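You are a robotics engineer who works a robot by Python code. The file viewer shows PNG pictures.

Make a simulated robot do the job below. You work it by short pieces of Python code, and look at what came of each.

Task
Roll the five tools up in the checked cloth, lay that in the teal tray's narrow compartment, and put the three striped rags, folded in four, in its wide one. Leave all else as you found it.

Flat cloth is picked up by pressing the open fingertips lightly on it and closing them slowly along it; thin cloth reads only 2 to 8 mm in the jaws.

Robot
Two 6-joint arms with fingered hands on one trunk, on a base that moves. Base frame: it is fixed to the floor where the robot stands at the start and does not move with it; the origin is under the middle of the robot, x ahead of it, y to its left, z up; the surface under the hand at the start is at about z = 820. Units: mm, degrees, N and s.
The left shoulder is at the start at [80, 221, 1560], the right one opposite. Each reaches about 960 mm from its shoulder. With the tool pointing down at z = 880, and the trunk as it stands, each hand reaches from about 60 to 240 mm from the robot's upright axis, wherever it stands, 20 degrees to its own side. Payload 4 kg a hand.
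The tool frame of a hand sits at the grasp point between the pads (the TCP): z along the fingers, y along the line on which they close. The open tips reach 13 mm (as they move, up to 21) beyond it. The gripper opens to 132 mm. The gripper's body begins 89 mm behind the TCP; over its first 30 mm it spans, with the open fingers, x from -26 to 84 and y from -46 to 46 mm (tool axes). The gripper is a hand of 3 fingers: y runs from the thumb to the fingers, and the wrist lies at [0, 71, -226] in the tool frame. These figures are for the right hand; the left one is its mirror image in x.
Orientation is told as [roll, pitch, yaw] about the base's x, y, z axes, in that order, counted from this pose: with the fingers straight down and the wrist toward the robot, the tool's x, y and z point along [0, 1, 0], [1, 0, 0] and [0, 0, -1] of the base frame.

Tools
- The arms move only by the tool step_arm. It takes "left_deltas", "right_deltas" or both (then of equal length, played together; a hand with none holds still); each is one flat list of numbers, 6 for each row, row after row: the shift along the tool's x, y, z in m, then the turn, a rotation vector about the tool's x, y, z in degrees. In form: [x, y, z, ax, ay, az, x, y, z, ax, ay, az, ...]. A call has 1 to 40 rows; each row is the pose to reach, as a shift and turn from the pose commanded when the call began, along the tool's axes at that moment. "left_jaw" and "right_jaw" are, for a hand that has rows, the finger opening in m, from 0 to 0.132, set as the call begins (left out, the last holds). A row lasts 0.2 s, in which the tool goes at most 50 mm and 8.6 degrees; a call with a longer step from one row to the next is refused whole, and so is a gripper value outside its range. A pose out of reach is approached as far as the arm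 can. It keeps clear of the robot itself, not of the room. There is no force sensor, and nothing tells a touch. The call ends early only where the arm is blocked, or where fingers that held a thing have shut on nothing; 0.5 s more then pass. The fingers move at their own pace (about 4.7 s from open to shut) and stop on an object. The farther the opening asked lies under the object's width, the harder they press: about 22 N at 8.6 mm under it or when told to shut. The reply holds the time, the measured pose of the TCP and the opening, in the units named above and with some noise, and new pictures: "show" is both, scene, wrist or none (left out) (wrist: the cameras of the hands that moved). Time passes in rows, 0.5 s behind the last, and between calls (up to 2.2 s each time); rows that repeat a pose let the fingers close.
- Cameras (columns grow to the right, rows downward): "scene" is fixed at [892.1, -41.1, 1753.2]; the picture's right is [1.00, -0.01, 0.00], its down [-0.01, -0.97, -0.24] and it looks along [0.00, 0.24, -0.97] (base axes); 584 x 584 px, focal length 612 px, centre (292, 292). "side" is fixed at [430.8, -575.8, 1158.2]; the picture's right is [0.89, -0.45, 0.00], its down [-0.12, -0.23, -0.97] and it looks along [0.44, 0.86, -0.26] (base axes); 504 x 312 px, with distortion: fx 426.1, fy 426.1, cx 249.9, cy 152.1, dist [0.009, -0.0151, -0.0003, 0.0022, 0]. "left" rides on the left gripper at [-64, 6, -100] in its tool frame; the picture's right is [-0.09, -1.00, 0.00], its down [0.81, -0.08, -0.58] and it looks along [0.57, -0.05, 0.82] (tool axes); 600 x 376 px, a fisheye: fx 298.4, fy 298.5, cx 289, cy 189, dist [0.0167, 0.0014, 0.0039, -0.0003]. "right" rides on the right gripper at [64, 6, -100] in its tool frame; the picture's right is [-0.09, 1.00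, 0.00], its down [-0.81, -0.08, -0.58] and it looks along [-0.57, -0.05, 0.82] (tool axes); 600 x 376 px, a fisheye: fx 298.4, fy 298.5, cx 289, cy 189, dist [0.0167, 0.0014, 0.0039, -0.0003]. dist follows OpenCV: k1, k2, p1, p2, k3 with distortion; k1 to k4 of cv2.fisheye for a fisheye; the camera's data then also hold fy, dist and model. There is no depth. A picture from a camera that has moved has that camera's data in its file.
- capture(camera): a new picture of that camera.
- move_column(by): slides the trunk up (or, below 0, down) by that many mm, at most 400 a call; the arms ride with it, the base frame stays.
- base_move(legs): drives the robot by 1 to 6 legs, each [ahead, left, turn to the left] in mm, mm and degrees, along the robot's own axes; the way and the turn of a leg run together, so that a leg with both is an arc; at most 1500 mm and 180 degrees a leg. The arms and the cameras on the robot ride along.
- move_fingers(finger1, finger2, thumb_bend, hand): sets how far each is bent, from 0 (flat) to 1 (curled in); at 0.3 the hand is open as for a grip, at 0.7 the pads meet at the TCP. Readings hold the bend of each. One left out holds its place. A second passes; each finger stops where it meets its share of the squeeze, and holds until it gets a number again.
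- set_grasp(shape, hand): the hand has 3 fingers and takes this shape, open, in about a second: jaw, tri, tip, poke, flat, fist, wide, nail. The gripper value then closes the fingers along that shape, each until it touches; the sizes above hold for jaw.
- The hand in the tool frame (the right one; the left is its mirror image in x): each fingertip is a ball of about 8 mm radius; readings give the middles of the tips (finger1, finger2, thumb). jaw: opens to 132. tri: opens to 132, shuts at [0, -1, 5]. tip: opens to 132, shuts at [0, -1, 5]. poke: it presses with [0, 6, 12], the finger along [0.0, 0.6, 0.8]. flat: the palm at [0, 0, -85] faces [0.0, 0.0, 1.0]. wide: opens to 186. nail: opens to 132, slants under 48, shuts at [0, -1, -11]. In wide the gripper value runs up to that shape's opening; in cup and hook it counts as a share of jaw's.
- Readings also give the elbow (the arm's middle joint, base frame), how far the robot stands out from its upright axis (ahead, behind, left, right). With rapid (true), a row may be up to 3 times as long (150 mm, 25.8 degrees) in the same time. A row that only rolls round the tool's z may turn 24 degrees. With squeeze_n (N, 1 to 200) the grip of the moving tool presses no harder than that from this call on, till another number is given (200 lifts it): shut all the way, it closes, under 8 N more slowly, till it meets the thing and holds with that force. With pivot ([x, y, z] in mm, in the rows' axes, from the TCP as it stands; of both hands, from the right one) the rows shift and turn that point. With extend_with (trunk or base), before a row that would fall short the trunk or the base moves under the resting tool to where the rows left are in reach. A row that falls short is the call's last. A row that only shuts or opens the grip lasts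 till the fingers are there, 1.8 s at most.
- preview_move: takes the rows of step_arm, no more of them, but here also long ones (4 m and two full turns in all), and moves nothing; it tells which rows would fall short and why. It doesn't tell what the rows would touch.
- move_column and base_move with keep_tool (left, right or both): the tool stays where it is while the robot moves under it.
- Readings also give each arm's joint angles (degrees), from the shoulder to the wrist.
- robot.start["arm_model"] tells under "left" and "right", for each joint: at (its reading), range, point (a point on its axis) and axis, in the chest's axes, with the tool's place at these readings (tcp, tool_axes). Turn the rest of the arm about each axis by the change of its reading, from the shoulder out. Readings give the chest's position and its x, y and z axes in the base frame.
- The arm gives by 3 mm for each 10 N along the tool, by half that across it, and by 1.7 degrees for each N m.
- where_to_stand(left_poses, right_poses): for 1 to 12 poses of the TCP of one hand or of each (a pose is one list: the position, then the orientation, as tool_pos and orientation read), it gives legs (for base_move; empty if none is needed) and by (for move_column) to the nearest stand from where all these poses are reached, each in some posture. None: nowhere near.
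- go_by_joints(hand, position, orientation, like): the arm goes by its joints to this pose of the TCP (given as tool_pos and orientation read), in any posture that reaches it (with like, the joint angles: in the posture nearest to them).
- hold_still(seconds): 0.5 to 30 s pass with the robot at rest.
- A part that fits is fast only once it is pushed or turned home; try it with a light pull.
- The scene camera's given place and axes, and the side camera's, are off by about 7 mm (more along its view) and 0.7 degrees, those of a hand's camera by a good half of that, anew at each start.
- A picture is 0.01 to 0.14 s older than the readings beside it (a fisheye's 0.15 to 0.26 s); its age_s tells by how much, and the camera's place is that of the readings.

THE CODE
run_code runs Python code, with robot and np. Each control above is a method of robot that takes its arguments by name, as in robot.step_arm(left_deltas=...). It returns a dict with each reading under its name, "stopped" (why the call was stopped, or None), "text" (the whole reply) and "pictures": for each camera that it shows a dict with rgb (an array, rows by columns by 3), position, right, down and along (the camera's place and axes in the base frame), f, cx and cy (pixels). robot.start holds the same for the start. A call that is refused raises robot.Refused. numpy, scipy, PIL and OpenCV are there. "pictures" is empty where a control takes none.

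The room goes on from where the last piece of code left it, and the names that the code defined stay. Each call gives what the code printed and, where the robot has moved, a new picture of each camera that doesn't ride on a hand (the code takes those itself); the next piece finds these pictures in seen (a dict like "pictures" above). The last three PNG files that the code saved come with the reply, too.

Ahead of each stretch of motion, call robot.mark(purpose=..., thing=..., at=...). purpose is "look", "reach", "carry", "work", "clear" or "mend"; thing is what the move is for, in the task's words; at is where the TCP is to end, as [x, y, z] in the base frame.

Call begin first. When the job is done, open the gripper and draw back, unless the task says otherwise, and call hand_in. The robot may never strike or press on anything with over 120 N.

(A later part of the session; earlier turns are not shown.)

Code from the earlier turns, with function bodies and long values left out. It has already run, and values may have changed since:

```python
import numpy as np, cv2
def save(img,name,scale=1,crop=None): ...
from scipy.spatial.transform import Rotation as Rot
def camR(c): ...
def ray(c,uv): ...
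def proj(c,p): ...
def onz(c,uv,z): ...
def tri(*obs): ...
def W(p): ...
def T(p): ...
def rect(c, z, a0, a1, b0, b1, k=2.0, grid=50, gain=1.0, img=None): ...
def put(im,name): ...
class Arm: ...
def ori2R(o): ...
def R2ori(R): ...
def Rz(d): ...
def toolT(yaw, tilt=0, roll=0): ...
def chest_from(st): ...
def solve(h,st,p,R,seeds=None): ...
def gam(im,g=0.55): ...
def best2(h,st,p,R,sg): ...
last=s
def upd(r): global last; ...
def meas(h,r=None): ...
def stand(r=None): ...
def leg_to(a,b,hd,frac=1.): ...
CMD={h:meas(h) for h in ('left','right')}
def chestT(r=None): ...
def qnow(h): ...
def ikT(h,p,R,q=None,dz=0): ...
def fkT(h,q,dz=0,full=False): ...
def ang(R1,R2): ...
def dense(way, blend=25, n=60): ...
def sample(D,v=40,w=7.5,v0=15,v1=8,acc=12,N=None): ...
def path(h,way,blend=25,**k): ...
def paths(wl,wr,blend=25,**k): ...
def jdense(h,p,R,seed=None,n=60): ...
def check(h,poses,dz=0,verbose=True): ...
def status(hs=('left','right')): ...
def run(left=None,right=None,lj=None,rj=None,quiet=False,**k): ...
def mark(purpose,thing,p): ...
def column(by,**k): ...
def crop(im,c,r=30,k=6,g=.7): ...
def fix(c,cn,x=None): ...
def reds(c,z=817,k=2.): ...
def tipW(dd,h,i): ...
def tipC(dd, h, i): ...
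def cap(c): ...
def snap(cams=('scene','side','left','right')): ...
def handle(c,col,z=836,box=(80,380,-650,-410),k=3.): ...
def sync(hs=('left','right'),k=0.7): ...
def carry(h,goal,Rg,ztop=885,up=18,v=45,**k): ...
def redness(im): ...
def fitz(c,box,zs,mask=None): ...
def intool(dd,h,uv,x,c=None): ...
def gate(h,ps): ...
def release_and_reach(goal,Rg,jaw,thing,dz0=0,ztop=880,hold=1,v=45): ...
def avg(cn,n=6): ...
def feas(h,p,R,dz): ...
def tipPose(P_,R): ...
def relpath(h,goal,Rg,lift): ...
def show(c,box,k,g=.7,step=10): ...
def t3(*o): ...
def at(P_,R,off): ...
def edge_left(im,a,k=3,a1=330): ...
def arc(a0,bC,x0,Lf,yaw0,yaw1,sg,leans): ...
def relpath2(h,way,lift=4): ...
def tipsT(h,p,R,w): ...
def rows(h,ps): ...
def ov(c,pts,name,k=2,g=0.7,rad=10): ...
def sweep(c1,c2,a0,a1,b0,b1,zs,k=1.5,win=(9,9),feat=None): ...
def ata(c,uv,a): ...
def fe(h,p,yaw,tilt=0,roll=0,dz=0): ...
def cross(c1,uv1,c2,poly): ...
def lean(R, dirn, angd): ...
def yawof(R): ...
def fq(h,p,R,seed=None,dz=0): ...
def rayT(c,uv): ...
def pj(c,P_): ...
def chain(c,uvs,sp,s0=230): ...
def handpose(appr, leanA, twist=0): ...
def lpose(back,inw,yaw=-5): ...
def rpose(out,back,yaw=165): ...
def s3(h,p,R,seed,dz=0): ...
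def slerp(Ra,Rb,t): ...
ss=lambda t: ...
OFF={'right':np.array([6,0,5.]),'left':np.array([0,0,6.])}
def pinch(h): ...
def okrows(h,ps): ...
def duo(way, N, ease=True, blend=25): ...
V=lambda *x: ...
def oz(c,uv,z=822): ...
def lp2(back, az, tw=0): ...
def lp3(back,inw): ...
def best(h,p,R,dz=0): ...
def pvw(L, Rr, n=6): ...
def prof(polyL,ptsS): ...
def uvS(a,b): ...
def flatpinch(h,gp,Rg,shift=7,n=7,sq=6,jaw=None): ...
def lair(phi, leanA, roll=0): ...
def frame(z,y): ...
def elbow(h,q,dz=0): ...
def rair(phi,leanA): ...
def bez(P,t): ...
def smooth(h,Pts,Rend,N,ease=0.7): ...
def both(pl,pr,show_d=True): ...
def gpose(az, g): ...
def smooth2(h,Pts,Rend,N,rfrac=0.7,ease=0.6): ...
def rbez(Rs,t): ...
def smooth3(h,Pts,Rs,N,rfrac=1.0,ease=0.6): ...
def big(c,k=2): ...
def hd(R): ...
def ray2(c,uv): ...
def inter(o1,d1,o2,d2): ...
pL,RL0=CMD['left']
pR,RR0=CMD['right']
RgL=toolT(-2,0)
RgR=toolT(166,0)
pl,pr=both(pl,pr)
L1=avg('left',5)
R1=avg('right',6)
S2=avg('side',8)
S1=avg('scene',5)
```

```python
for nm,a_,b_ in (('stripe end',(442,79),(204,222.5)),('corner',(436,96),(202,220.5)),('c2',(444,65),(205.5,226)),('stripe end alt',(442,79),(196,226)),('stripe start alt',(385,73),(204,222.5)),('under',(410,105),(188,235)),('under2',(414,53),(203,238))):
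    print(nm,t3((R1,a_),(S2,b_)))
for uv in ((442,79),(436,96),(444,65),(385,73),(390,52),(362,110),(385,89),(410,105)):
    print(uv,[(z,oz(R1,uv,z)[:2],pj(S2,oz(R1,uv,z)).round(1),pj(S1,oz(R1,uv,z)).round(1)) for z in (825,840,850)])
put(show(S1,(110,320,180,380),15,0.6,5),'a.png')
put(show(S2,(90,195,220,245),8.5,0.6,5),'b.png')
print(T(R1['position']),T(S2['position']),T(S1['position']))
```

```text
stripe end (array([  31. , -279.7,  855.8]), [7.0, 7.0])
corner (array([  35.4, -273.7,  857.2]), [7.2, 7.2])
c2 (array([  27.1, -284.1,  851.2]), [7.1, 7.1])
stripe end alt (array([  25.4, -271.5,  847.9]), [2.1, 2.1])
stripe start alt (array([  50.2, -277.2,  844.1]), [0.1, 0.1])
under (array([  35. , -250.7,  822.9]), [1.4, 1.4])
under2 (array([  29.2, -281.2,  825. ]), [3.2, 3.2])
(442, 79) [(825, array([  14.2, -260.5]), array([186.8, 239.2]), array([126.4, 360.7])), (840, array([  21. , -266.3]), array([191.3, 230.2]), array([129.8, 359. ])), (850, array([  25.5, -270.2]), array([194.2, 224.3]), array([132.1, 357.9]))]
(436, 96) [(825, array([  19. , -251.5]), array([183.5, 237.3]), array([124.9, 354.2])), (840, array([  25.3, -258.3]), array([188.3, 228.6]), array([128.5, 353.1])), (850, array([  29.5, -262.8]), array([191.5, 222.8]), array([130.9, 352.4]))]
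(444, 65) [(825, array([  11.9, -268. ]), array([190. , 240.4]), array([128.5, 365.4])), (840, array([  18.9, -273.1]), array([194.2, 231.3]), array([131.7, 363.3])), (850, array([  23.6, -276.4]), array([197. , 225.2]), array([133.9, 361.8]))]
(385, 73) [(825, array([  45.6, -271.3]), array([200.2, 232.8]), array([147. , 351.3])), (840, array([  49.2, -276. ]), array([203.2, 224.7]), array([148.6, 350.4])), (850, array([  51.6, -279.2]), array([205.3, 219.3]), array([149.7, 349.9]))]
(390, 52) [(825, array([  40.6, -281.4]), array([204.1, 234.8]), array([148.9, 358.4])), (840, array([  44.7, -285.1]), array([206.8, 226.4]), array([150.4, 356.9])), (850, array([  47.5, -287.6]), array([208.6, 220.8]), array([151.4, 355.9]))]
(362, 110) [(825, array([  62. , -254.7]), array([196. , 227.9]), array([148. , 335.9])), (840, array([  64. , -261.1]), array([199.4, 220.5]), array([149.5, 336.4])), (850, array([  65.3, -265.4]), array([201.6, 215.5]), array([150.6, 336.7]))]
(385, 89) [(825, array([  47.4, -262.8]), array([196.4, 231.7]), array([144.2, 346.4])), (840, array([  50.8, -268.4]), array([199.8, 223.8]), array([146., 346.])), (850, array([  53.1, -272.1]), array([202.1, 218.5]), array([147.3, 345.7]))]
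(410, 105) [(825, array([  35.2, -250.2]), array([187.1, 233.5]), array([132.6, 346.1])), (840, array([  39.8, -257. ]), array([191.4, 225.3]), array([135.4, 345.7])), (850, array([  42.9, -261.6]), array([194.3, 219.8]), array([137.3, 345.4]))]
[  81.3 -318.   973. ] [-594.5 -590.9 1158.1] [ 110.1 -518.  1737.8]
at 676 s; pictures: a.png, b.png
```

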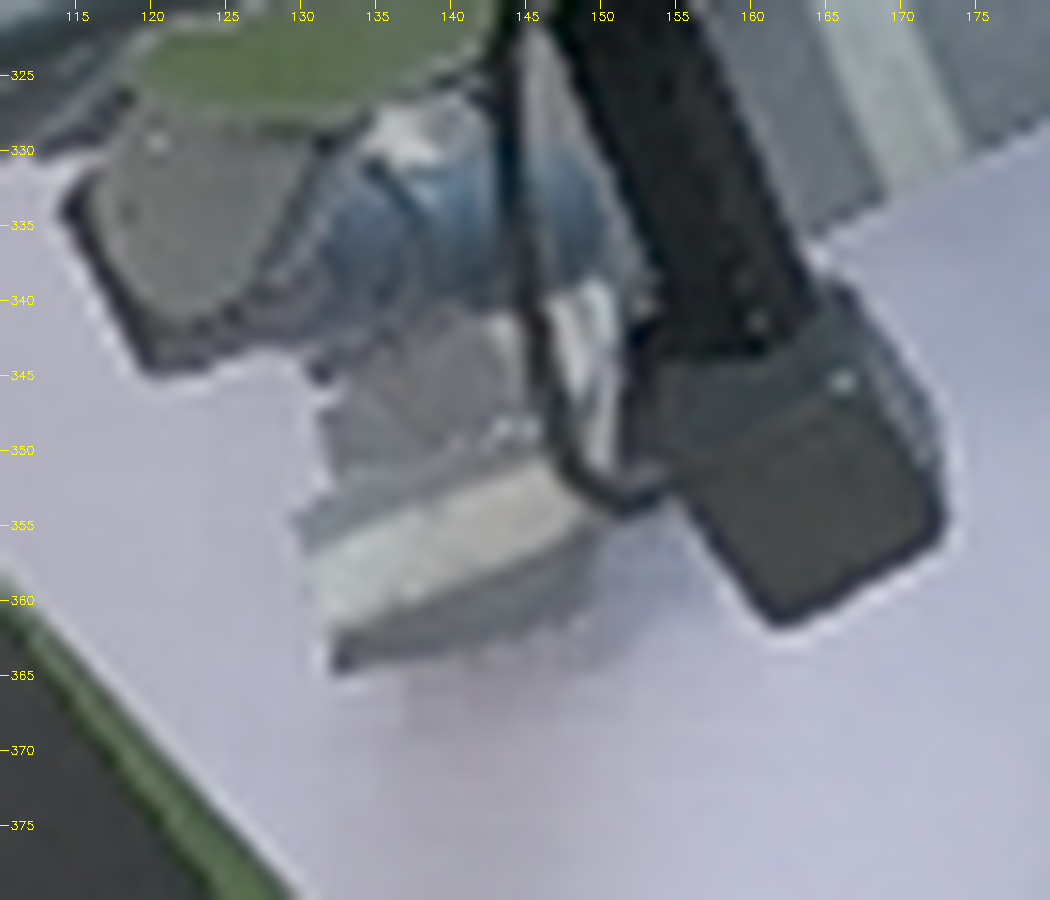

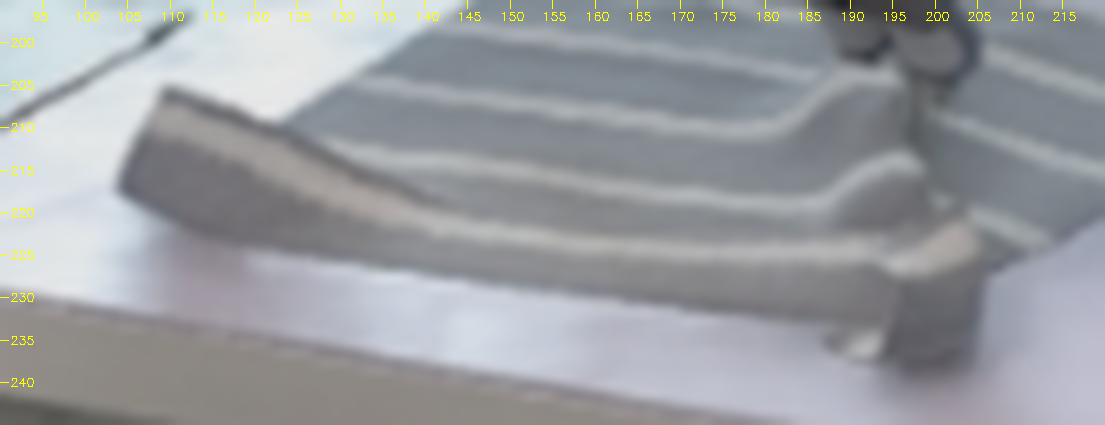

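```python
put(rect(L1,822,0,260,-160,-30,4,20,1.2),'a.png')
TH=V(0,-34,4.4)
Rq=toolT(166,-25); Rq2=toolT(173,-22)
q0=V(130,-265,828.6); q1=V(160,-287,828.6)
for q,R_ in ((q0,Rq),(q1,Rq2)):
    p_=at(q,R_,TH)[0]; print(p_.round(1),[t_.round(0) for t_ in tipsT('right',p_,R_,50)],s3('right',p_,R_,None))
print(s3('left',V(128,-82,831.9),toolT(-2,0.5),None))
```

```text
[ 101.9 -258.   847. ] [array([  68., -262.,  856.]), array([  74., -239.,  856.]), array([ 129., -265.,  829.])] 75/-4/-61/-165
[ 130.3 -283.4  845.4] [array([  97., -291.,  853.]), array([ 100., -267.,  853.]), array([ 159., -287.,  829.])] 71/-1/-57/-172!
35/20/-97/28
at 676 s; pictures: a.png
```

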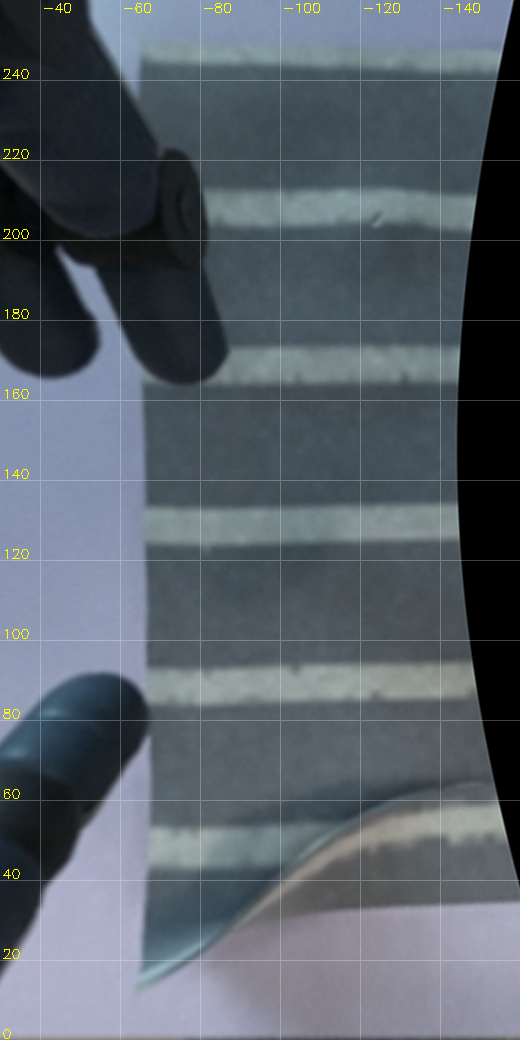

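```python
RgL=toolT(0,0.5); gL=V(127,-86,831.9)
Rq=toolT(165,-24); Rq2=toolT(167,-21)
pl=path('left',[(gL+V(0,0,10),RgL),(gL,RgL)],blend=6,v=10,w=3.5,v0=5,v1=2.5,acc=3)
pr=path('right',[at(q0+V(0,0,14),Rq,TH),at(q0,Rq,TH)],blend=8,v=11,w=5,v0=5,v1=2.5,acc=3)
n=max(len(pl),len(pr)); pr=pr+[pr[-1]]*(n-len(pr))
pr+=[at(q0+(q1-q0)*s_,slerp(Rq,Rq2,s_),TH) for s_ in (0.06,0.2,0.38,0.58,0.77,0.92,1)]
pl,pr=both(pl,pr)
mark('mend','grey striped rag',pr[-1][0])
r=run(left=pl,right=pr)
for h in ('left','right'):
    p,Rm=meas(h); print('  now',[(p+Rm@np.array(t_)).round(1) for t_ in last[h+'_fingertips']])
L1=avg('left',3); R1=avg('right',4); S2=avg('side',5); S1=avg('scene',3)
ov(R1,[],'a.png'); put(rect(R1,823,0,260,-330,-50,4,20,1.3),'b.png'); put(show(S2,(60,150,280,260),5.2,0.6,20),'c.png')
```

```text
16 (np.float64(8.6), np.float64(0.6)) (np.float64(7.4), np.float64(4.5))
left rows 16 min margin 9 err 0.0 q end [-29.  26.  35.  21. -96.  29.] elbow min 35 j6 -106..-96
right rows 16 min margin 3 err 0.0 q end [  -1.    3.   72.   -4.  -57. -169.] elbow min 72 j6 -62..-44
[184, 182, 181, 179, 177, 176, 174, 174, 174, 175, 177, 181, 185, 189, 192, 194]
every row is in reach
left pos [127.4 -87.5 835.2] err [ 0.4 -1.5  3.3] ang err 0.5 w 50.1 tips [[-11.8, 33.2, 5.4], [11.7, 33.1, 5.0], [0.6, -34.4, 3.9]] q [-30.  24.  39.  22. -97.  31.]
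right pos [ 130.9 -279.4  846.7] err [0.3 0.8 1.8] ang err 0.5 w 50.4 tips [[11.4, 33.2, 5.5], [-12.5, 33.1, 4.4], [-0.3, -34.0, 4.4]] q [  -1.    2.   73.   -4.  -57. -169.]
t 679.9 stopped None chest z 1576.3
wall 12
  now [array([160.6, -99.3, 829.8]), array([160.5, -75.8, 830.2]), array([ 93. , -87. , 831.3])]
  now [array([  96.2, -283. ,  853.2]), array([ 102.1, -259.8,  854.2]), array([ 160.5, -286. ,  830.6])]
at 680 s; pictures: scene, side, a.png, b.png, c.png
```

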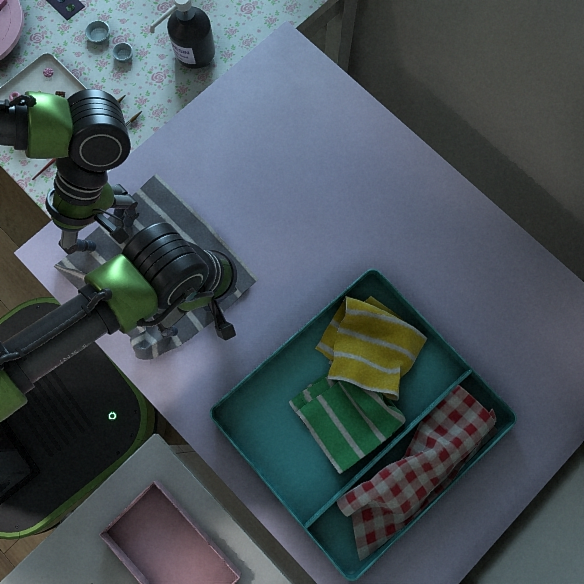

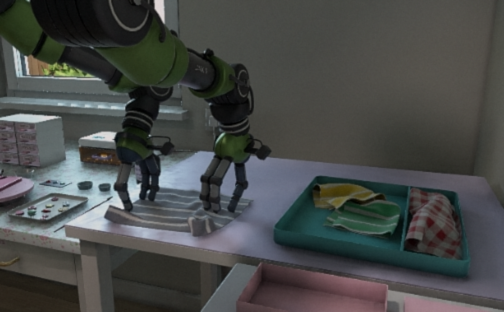

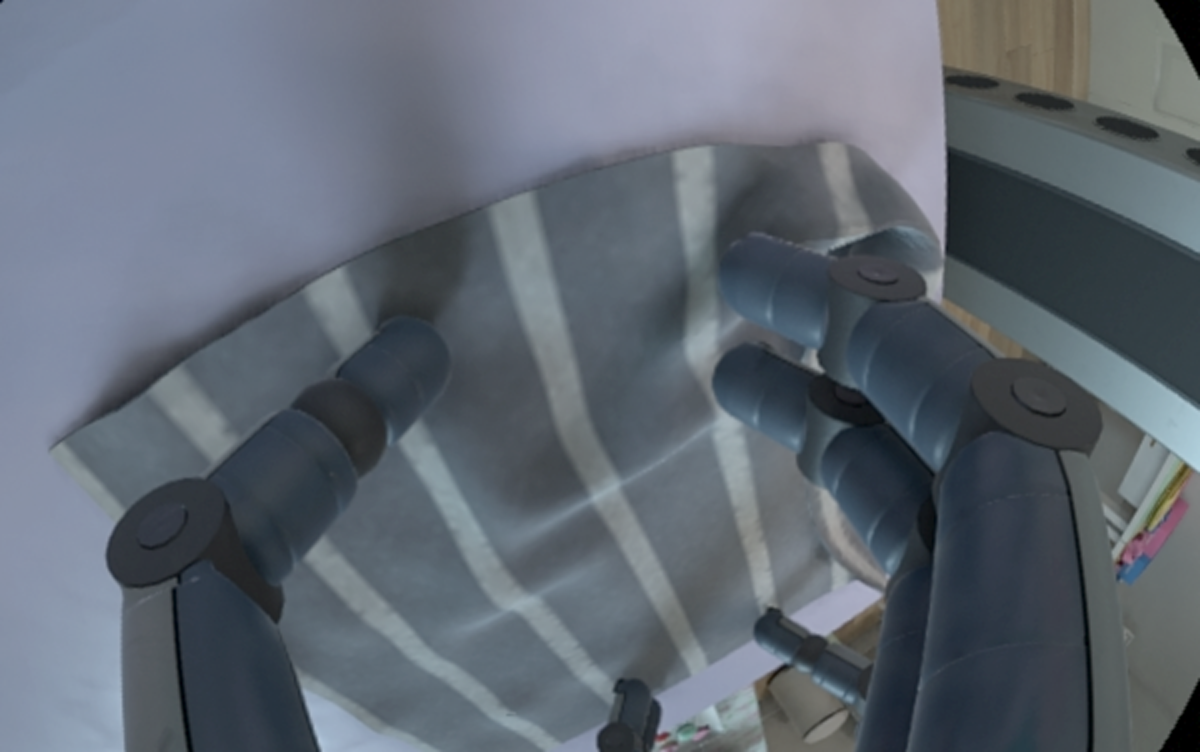

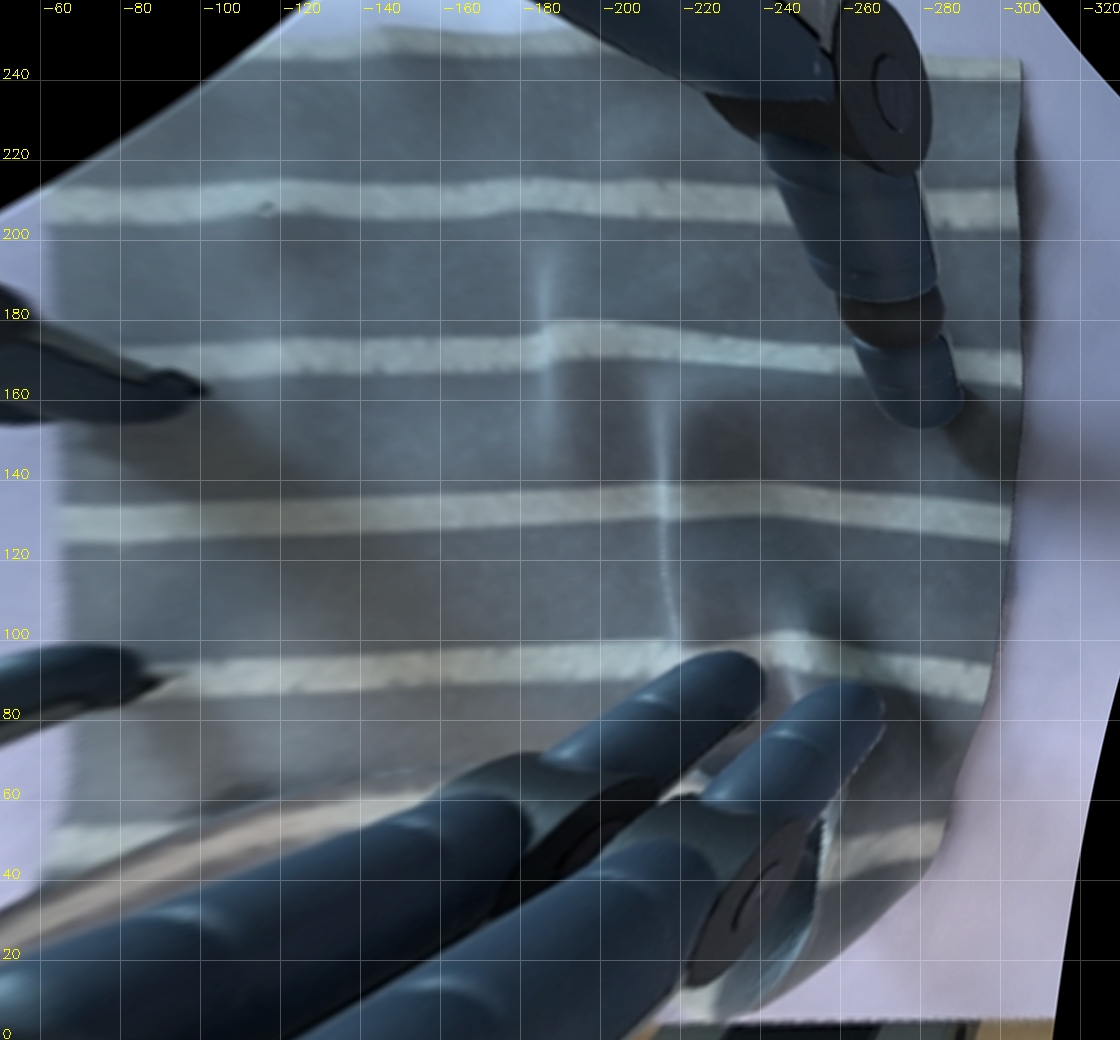

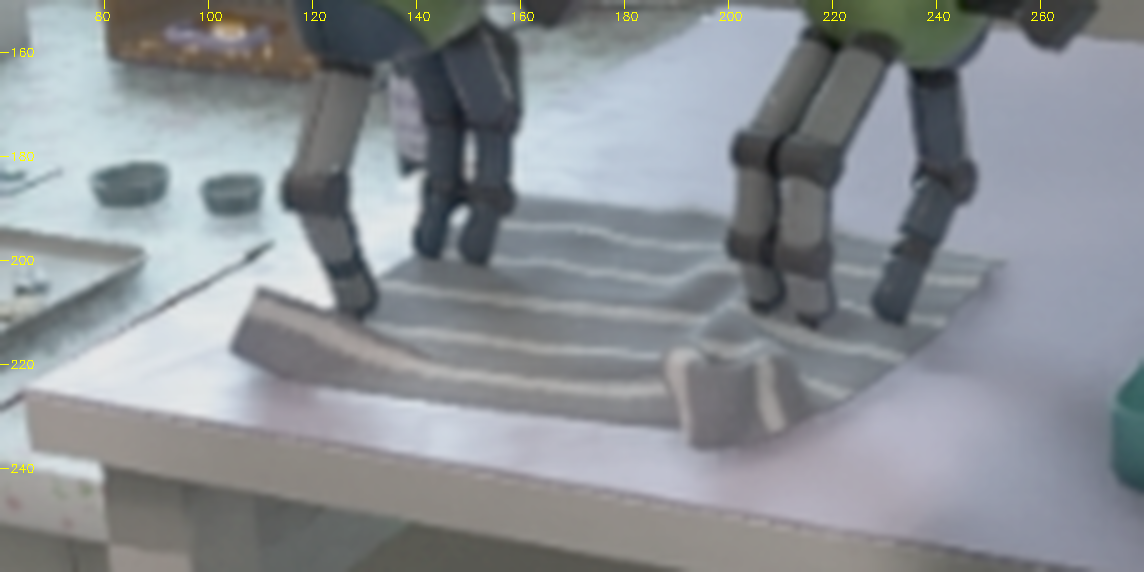

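```python
L1=avg('left',6); S2=avg('side',8)
put(show(L1,(150,70,450,240),3.8,0.6,20),'a.png'); put(show(S2,(115,185,165,220),20,0.6,5),'b.png'); put(show(S2,(175,195,245,245),15,0.6,5),'c.png')
for h in ('left','right'):
    p,Rm=meas(h); print(h,Rot.from_matrix(CMD[h][1].T@Rm).as_rotvec(degrees=True).round(2))
```

```text
left [-0.5  0.1 -0.1]
right [ 0.4 -0.1  0.1]
at 680 s; pictures: a.png, b.png, c.png
```

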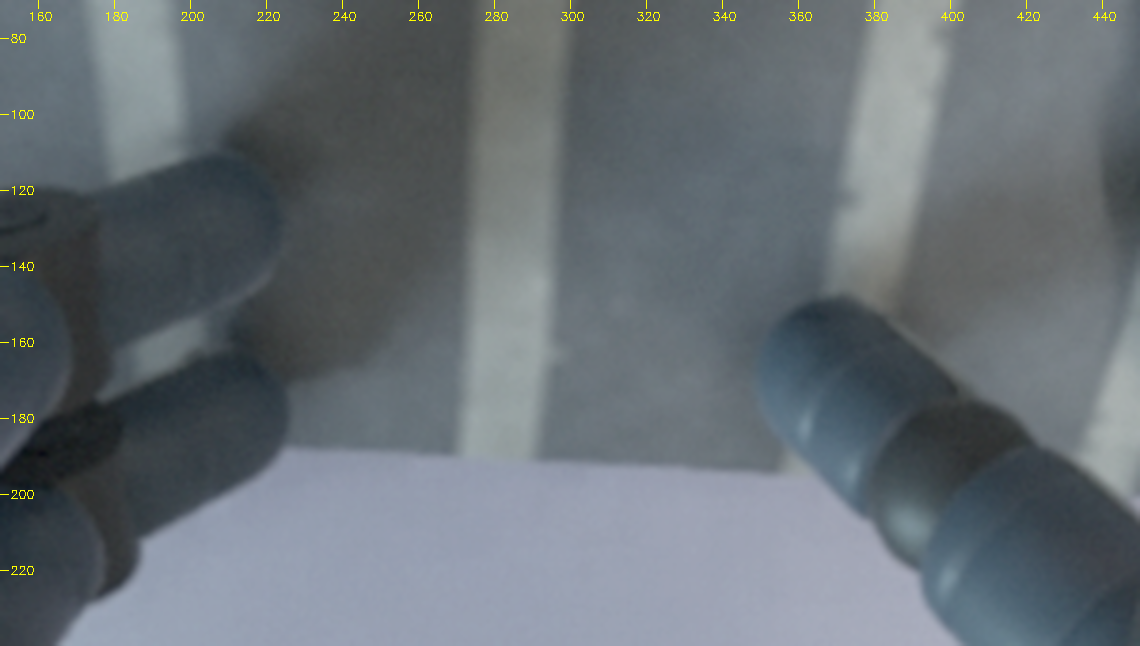

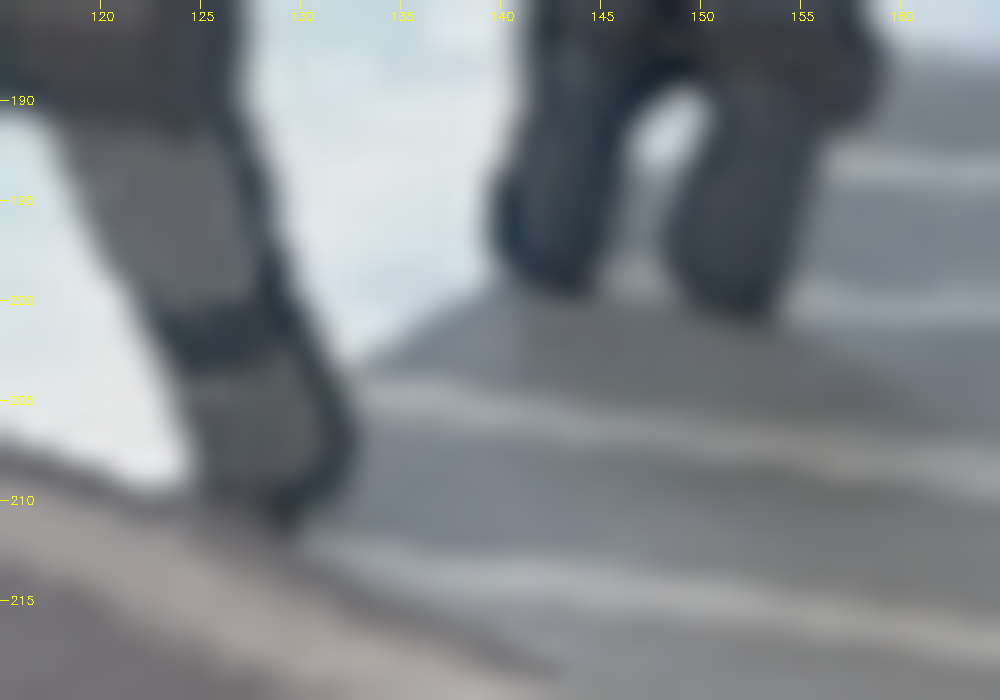

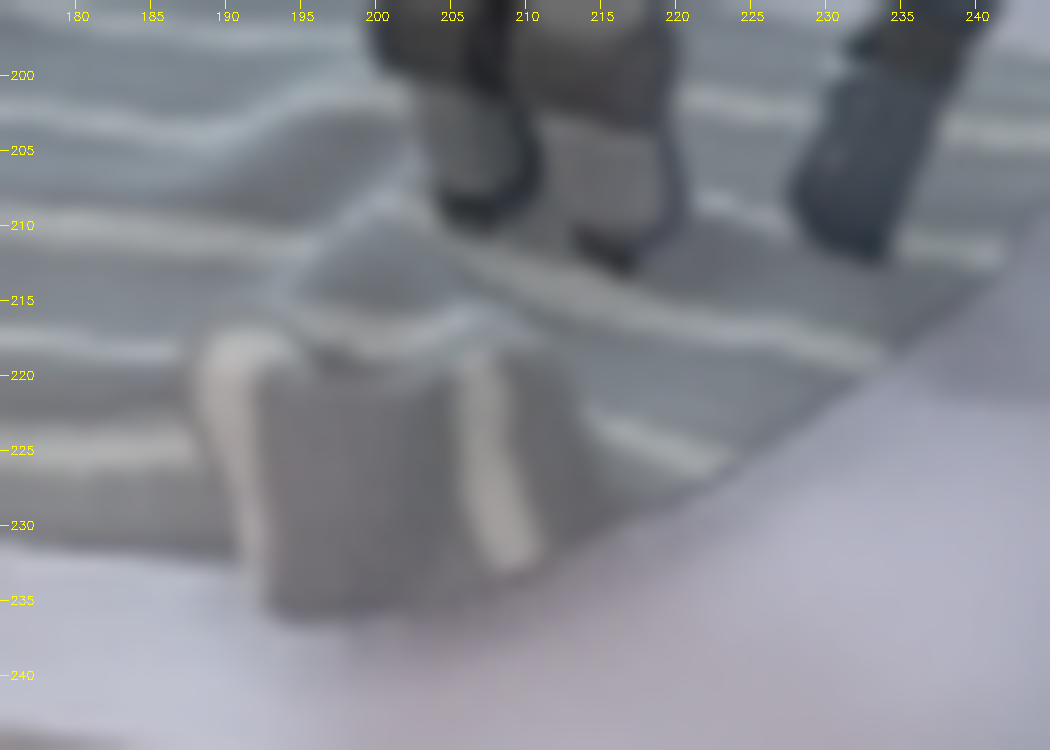

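```python
RgR=toolT(174,0); gR=V(126.5,-283,832.8); RgL=toolT(0,-0.3); gL=V(127,-86,832.2)
qe=gR+RgR@TH; print(qe)
R0=CMD['right'][1]
pr=[at(q1+(qe-q1)*s_,slerp(R0,RgR,s_),TH) for s_ in (0.1,0.32,0.58,0.8,0.94,1)]
pl=[(gL,RgL)]*6
pl,pr=both(pl,pr)
mark('reach','grey striped rag',gR)
r=run(left=pl,right=pr)
for h in ('left','right'):
    p,Rm=meas(h); print(h,Rot.from_matrix(CMD[h][1].T@Rm).as_rotvec(degrees=True).round(2),[(p+Rm@np.array(t_)).round(1) for t_ in last[h+'_fingertips']])
R1=avg('right',4); S2=avg('side',5)
ov(R1,[],'a.png'); put(show(S2,(60,150,280,260),5.2,0.6,20),'c.png')
```

```text
[ 160.3 -286.6  828.4]
6 (np.float64(0.3), np.float64(0.8)) (np.float64(3.4), np.float64(5.8))
left rows 6 min margin 19 err 0.0 q end [-29.  25.  37.  21. -96.  30.] elbow min 37 j6 -96..-96
right rows 6 min margin 0 err 11.5 q end [  -2.   -9.   81.   -3.  -32. -172.] elbow min 73 j6 -55..-32
Traceback (most recent call last):
  File "code332", line 6, in <module>
    pl,pr=both(pl,pr)
          ~~~~^^^^^^^
  File "code229", line 14, in both
    print(n,okrows('left',pl),okrows('right',pr)); gate('left',pl); gate('right',pr)
                                                                    ~~~~^^^^^^^^^^^^
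  File "code29", line 3, in gate
    m,e=check(h,ps); assert e<1 and m>0.3,('path not in reach',m,e)
                            ^^^^^^^^^^^^^
AssertionError: ('path not in reach', np.float64(0.0), np.float64(11.517319478506163))
at 680 s; pictures: none, as the robot has not moved
```

```python
print(last['right_joints'] if 'right_joints' in last else [k for k in last.keys()])
for y in (160,164,166,168,170,172,174):
    print(y,[s3('right',V(126.5,b_,832.8),toolT(y,0,rl),None) for b_,rl in ((-283,0),(-283,3),(-283,6),(-283,-3))])
```

```text
['stopped', 'text', 'time', 'left_tool_pos', 'left_orientation', 'left_width', 'left_shape', 'left_bend', 'left_fingertips', 'left_joint angles', 'left_elbow', 'right_tool_pos', 'right_orientation', 'right_width', 'right_shape', 'right_bend', 'right_fingertips', 'right_joint angles', 'right_elbow', "left joints allow a turn about the tool's z of", "right joints allow a turn about the tool's z of", 'trunk travel left (down, up)', 'robot x, y, heading', 'stands out', 'chest position', 'chest axes', 'pictures']
160 ['80/-22/-36/-146', '81/-17/-34/-150', '81/-11/-32/-155', '80/-27/-38/-142']
164 ['81/-17/-34/-154', '81/-11/-33/-159', '81/-4/-32/-164', '80/-23/-36/-149']
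166 ['81/-15/-34/-158', '81/-8/-32/-163', '81/-1/-31/-169', '80/-21/-35/-153']
168 ['81/-12/-33/-162', '81/-5/-32/-167', '81/2/-31/-172!', '80/-18/-34/-157']
170 ['81/-9/-33/-166', '81/-2/-32/-172', '81/5/-32/-172!', '80/-16/-34/-161']
172 ['81/-6/-32/-171', '81/1/-32/-172!', '81/8/-32/-172!', '81/-13/-33/-165']
174 ['81/-3/-32/-172!', '81/4/-32/-172!', '81/11/-33/-172!', '81/-10/-33/-169']
at 680 s; pictures: none, as the robot has not moved
```

```python
RgR=toolT(170,0); gR=V(126.8,-281.5,832.8)
qe=gR+RgR@TH; print(qe)
R0=CMD['right'][1]
pr=[at(q1+(qe-q1)*s_,slerp(R0,RgR,s_),TH) for s_ in (0.1,0.32,0.58,0.8,0.94,1)]
pl=[(gL,RgL)]*6
pl,pr=both(pl,pr)
mark('reach','grey striped rag',gR)
r=run(left=pl,right=pr)
for h in ('left','right'):
    p,Rm=meas(h); print(h,Rot.from_matrix(CMD[h][1].T@Rm).as_rotvec(degrees=True).round(2),[(p+Rm@np.array(t_)).round(1) for t_ in last[h+'_fingertips']])
R1=avg('right',4); S2=avg('side',5)
ov(R1,[],'a.png'); put(show(S2,(60,150,280,260),5.2,0.6,20),'c.png')
```

```text
[ 160.3 -287.4  828.4]
6 (np.float64(0.3), np.float64(0.8)) (np.float64(3.3), np.float64(5.5))
left rows 6 min margin 19 err 0.0 q end [-29.  25.  37.  21. -96.  30.] elbow min 37 j6 -96..-96
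right rows 6 min margin 3 err 0.0 q end [  -3.   -9.   81.  -10.  -33. -166.] elbow min 73 j6 -55..-33
[194, 194, 195, 195, 195, 196]
every row is in reach
left pos [127.3 -87.5 835.3] err [ 0.3 -1.5  3.1] ang err 0.3 w 50.1 tips [[-11.8, 33.2, 5.4], [11.7, 33.1, 5.0], [0.6, -34.4, 3.9]] q [-30.  24.  40.  21. -97.  31.]
right pos [ 127.3 -280.3  835.1] err [0.5 1.2 2.3] ang err 0.4 w 50.7 tips [[11.4, 33.2, 5.5], [-12.2, 31.5, 5.0], [-0.6, -35.5, 5.0]] q [  -3.  -10.   82.   -9.  -33. -166.]
t 682.1 stopped None chest z 1576.2
wall 8
left [ 0.2  0.2 -0.1] [array([160.5, -99.3, 829.9]), array([160.4, -75.8, 830.4]), array([ 92.9, -87. , 831.3])]
right [ 0.1 -0.3 -0.1] [array([  92.6, -285.9,  829.5]), array([  98.3, -262.9,  830.1]), array([ 162.4, -285.8,  830.2])]
at 682 s; pictures: scene, side, a.png, c.png
```

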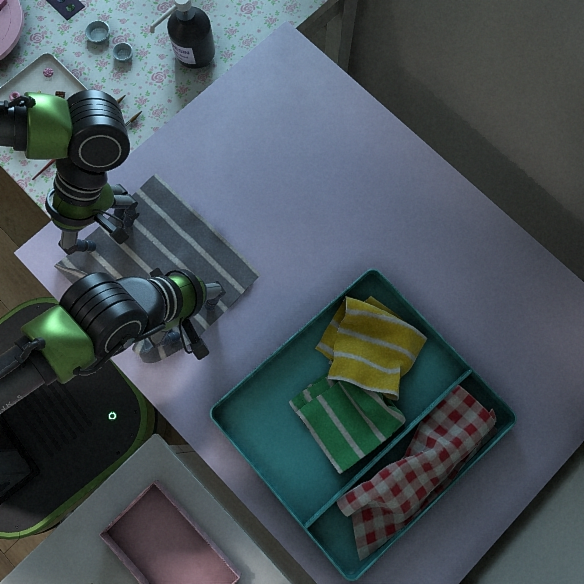

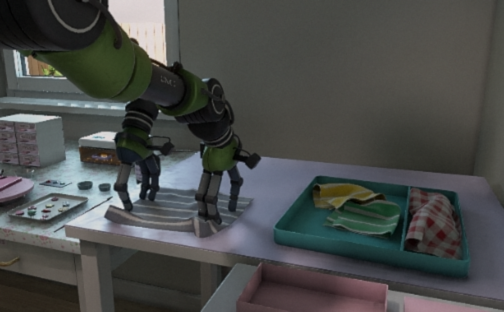

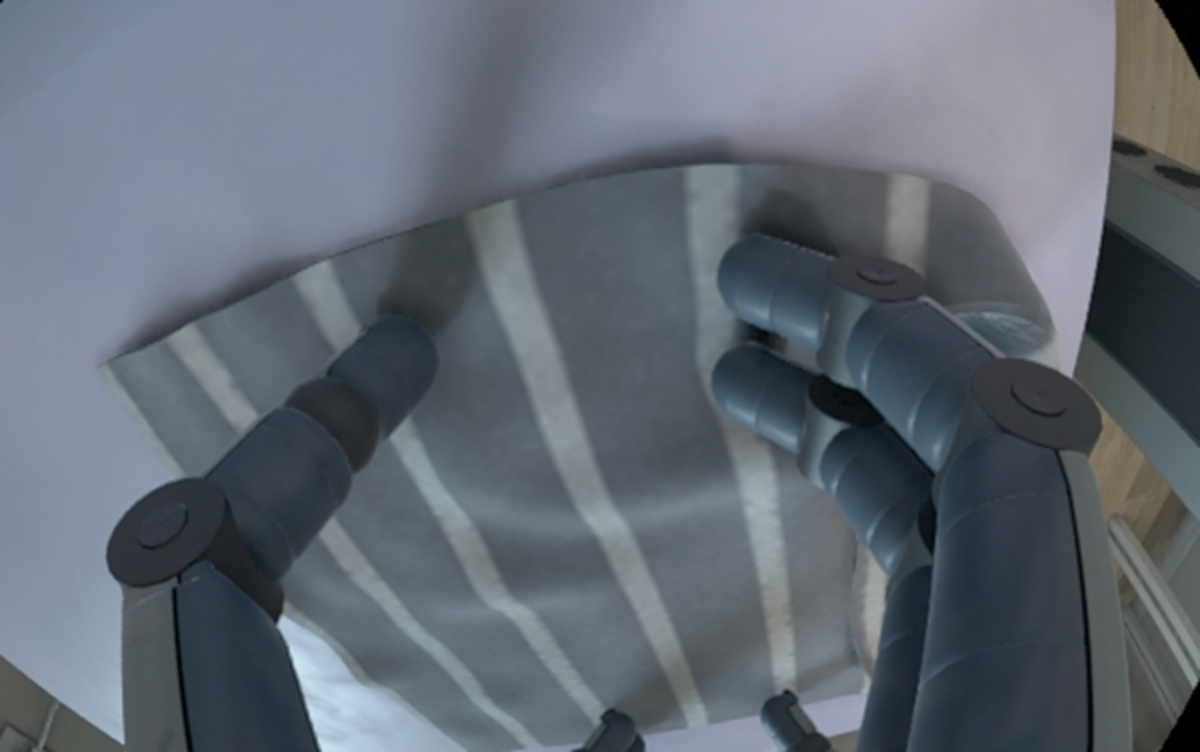

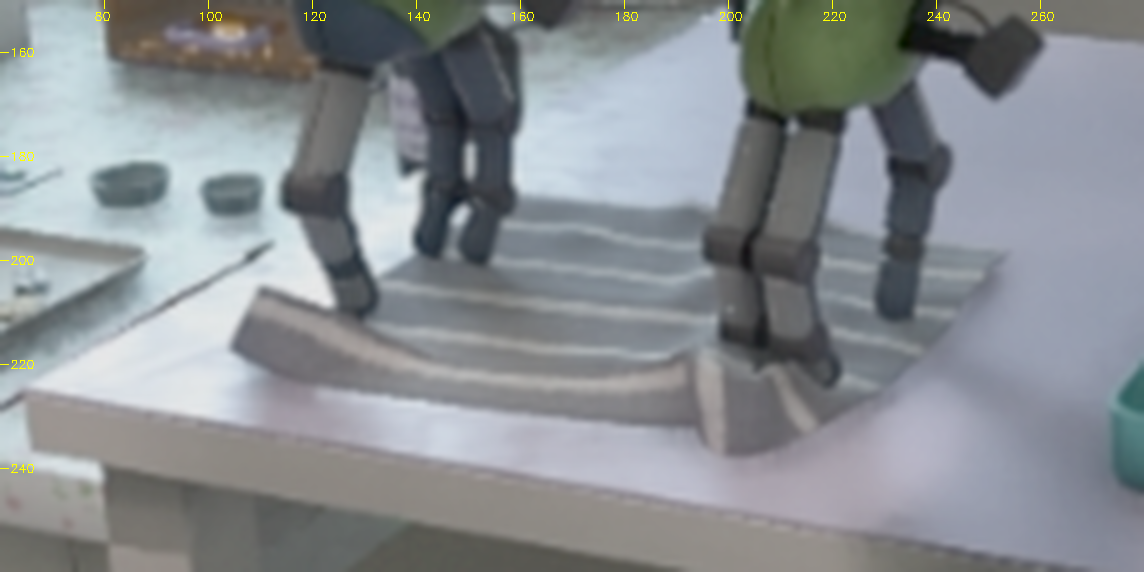

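```python
RgL=toolT(0,0.0)
r=run(left=[(gL,RgL)]*11,right=[(gR,RgR)]*11,lj=0,rj=0,squeeze_n=7)
R1=avg('right',3); S2=avg('side',4); L1=avg('left',3)
ov(L1,[],'a.png'); ov(R1,[],'b.png'); put(show(S2,(60,150,280,260),5.2,0.6,20),'c.png')
```

```text
left pos [128.2 -87.7 835.8] err [ 1.2 -1.7  3.6] ang err 0.3 w 0.0 tips [[-11.9, 6.2, 5.8], [12.6, 5.8, 5.9], [-0.4, -12.9, 4.6]] q [-30.  24.  40.  21. -97.  31.]
right pos [ 127.1 -280.1  836.1] err [0.3 1.4 3.3] ang err 0.4 w 0.0 tips [[12.9, 7.7, 6.3], [-11.8, 9.4, 6.1], [-0.3, -7.8, 4.8]] q [  -3.  -10.   82.   -9.  -33. -166.]
t 684.9 stopped None chest z 1576.3
wall 15
at 685 s; pictures: scene, side, a.png, b.png, c.png
```

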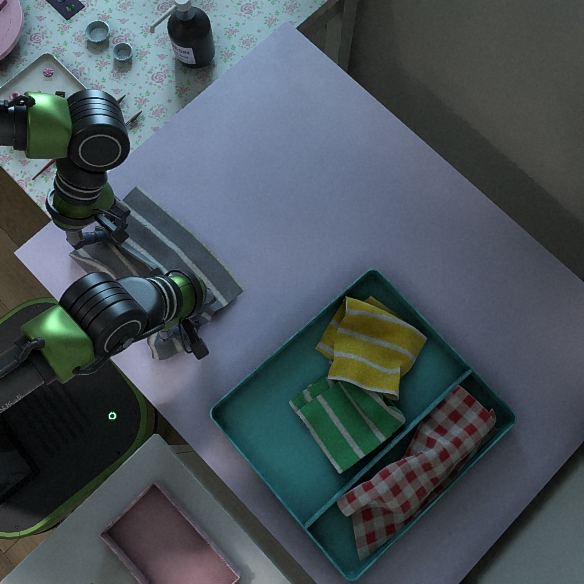

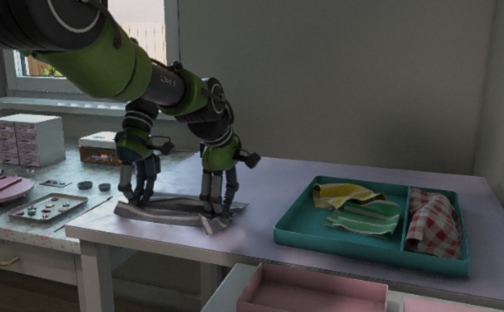

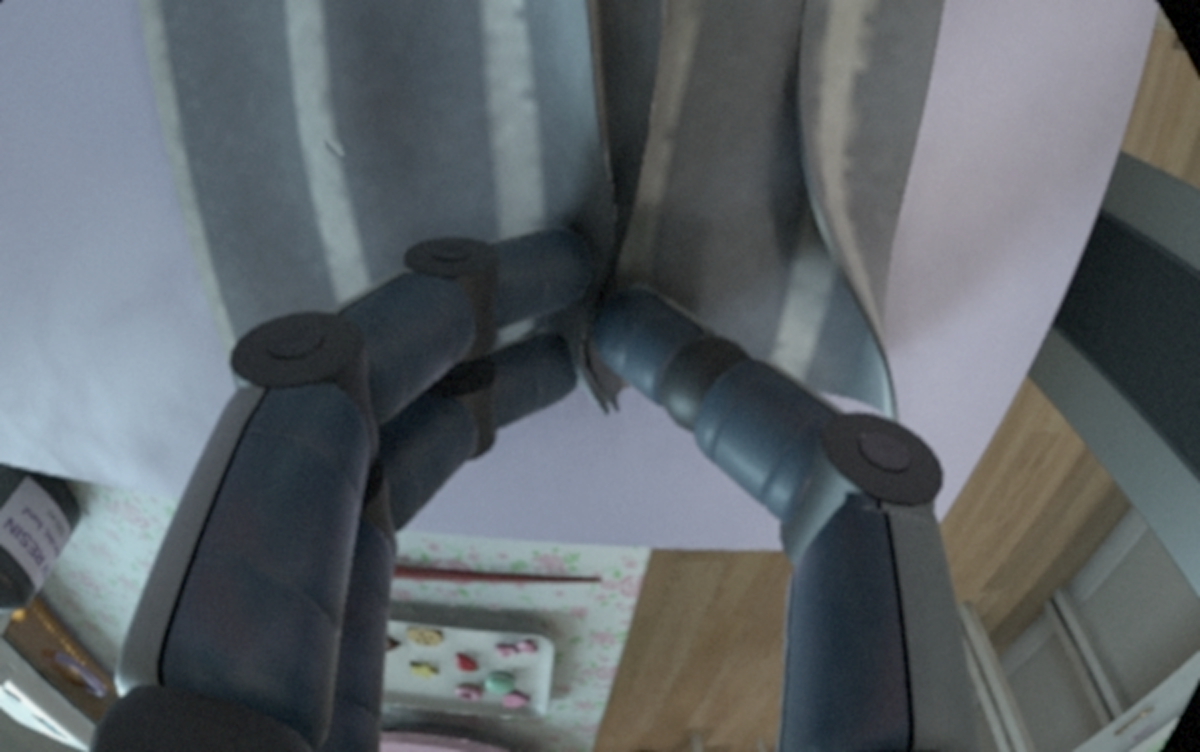

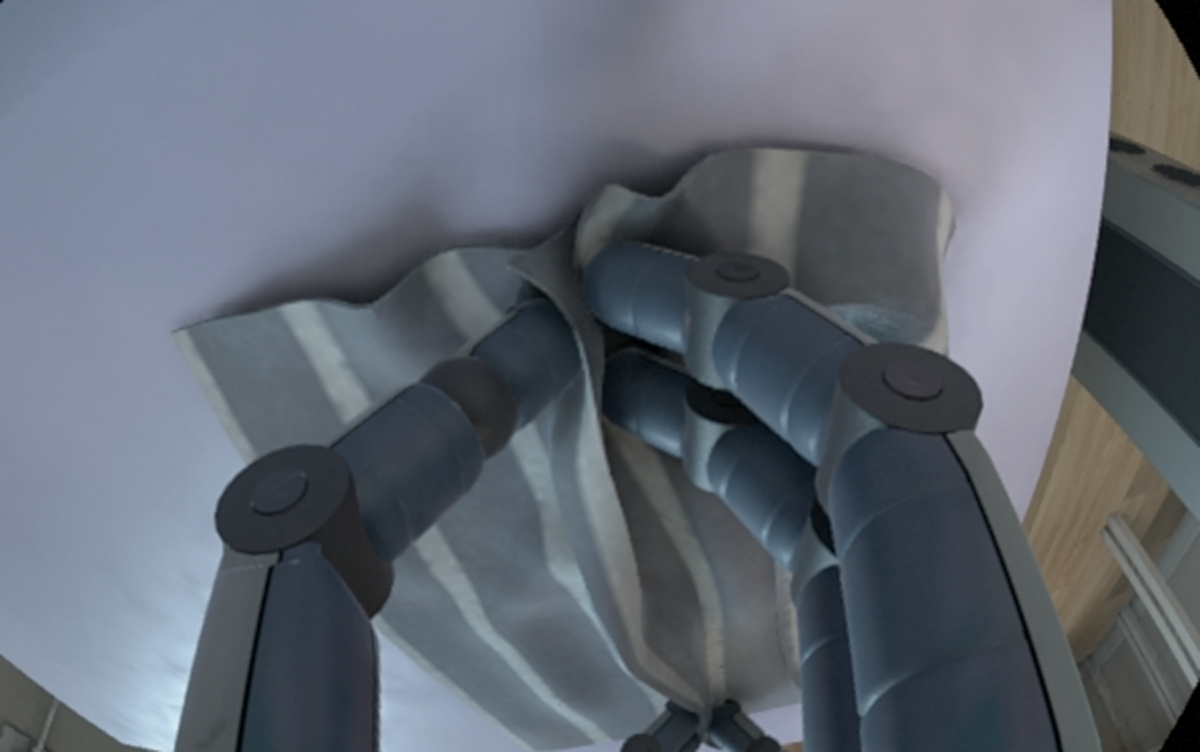

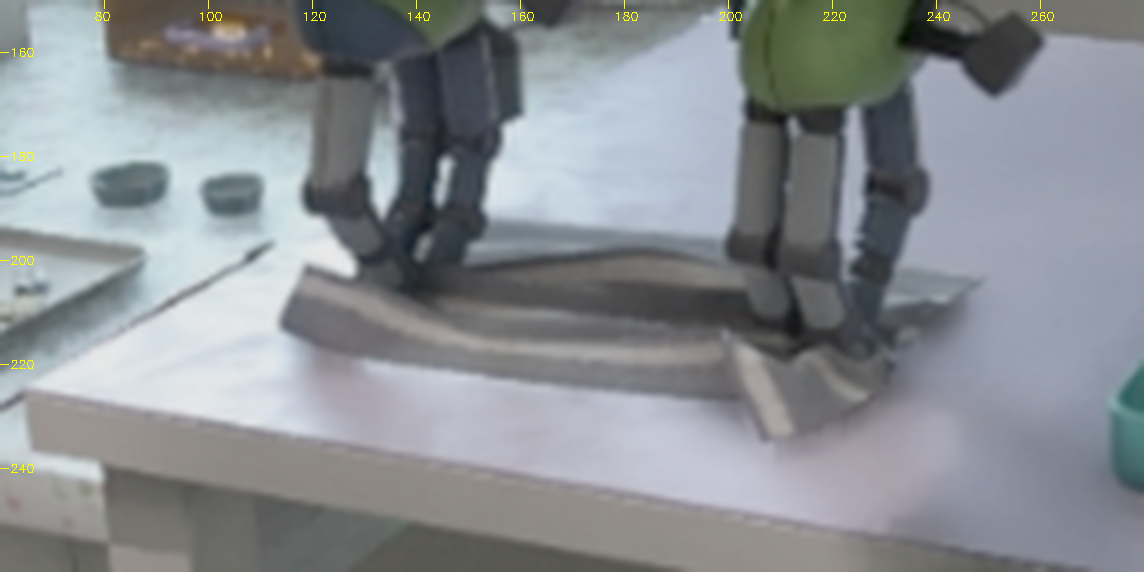

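```python
OFF['left']=V(0,-2,5); OFF['right']=V(0,0,5)
pL,RL0=CMD['left']; pR,RR0=CMD['right']
pre_l=[(pL+V(0,0,z_),RL0) for z_ in (2.5,5)]; pre_r=[(pR+V(0,0,z_),RR0) for z_ in (2,4)]
sv=dict(CMD); CMD['left']=pre_l[-1]; CMD['right']=pre_r[-1]
way=[(V(122,-281,858),toolT(169,0,0),V(121,-84,858),lean(toolT(1),172,8)),(V(98,-274,955),toolT(168,0,3),V(98,-74,955),lean(toolT(6),165,22))]
pl,pr=duo(way,10,blend=20)
CMD.update(sv)
pl,pr=both(pre_l+pl,pre_r+pr)
mark('work','grey striped rag',V(98,-274,960))
r=run(left=pl,right=pr,lj=0,rj=0,squeeze_n=10)
R1=avg('right',3); S2=avg('side',4); L1=avg('left',3)
ov(L1,[],'a.png'); ov(R1,[],'b.png'); put(show(S2,(60,100,280,250),5,0.6,20),'c.png')
```

```text
(np.float64(16.4), np.float64(3.2)) (np.float64(16.3), np.float64(0.5))
left rows 10 min margin 11 err 0.0 q end [ -34.   -4.   99.   19. -104.   45.] elbow min 47 j6 -104..-99
right rows 10 min margin 4 err 0.0 q end [  -2.  -18.  111.   -5.  -53. -168.] elbow min 84 j6 -53..-35
12 (np.float64(16.4), np.float64(3.2)) (np.float64(16.3), np.float64(0.5))
left rows 12 min margin 11 err 0.0 q end [ -34.   -4.   99.   19. -104.   45.] elbow min 37 j6 -104..-97
right rows 12 min margin 4 err 0.0 q end [  -2.  -18.  111.   -5.  -53. -168.] elbow min 81 j6 -53..-33
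[196, 196, 196, 197, 197, 198, 198, 199, 199, 199, 200, 200]
every row is in reach
left pos [ 97.5 -74.5 960.7] err [-0.5 -1.2  0.4] ang err 0.3 w 0.0 tips [[-12.2, 5.8, 5.6], [11.2, 6.7, 5.2], [-0.1, -10.5, 3.0]] q [ -34.   -4.  100.   20. -104.   46.]
right pos [  97.  -273.1  960. ] err [-0.9  1.2  0. ] ang err 0.4 w 0.0 tips [[12.2, 9.1, 5.1], [-11.8, 9.4, 6.1], [0.8, -7.1, 5.1]] q [  -2.  -19.  111.   -4.  -53. -168.]
t 688.0 stopped None chest z 1576.2
wall 16
at 689 s; pictures: scene, side, a.png, b.png, c.png
```

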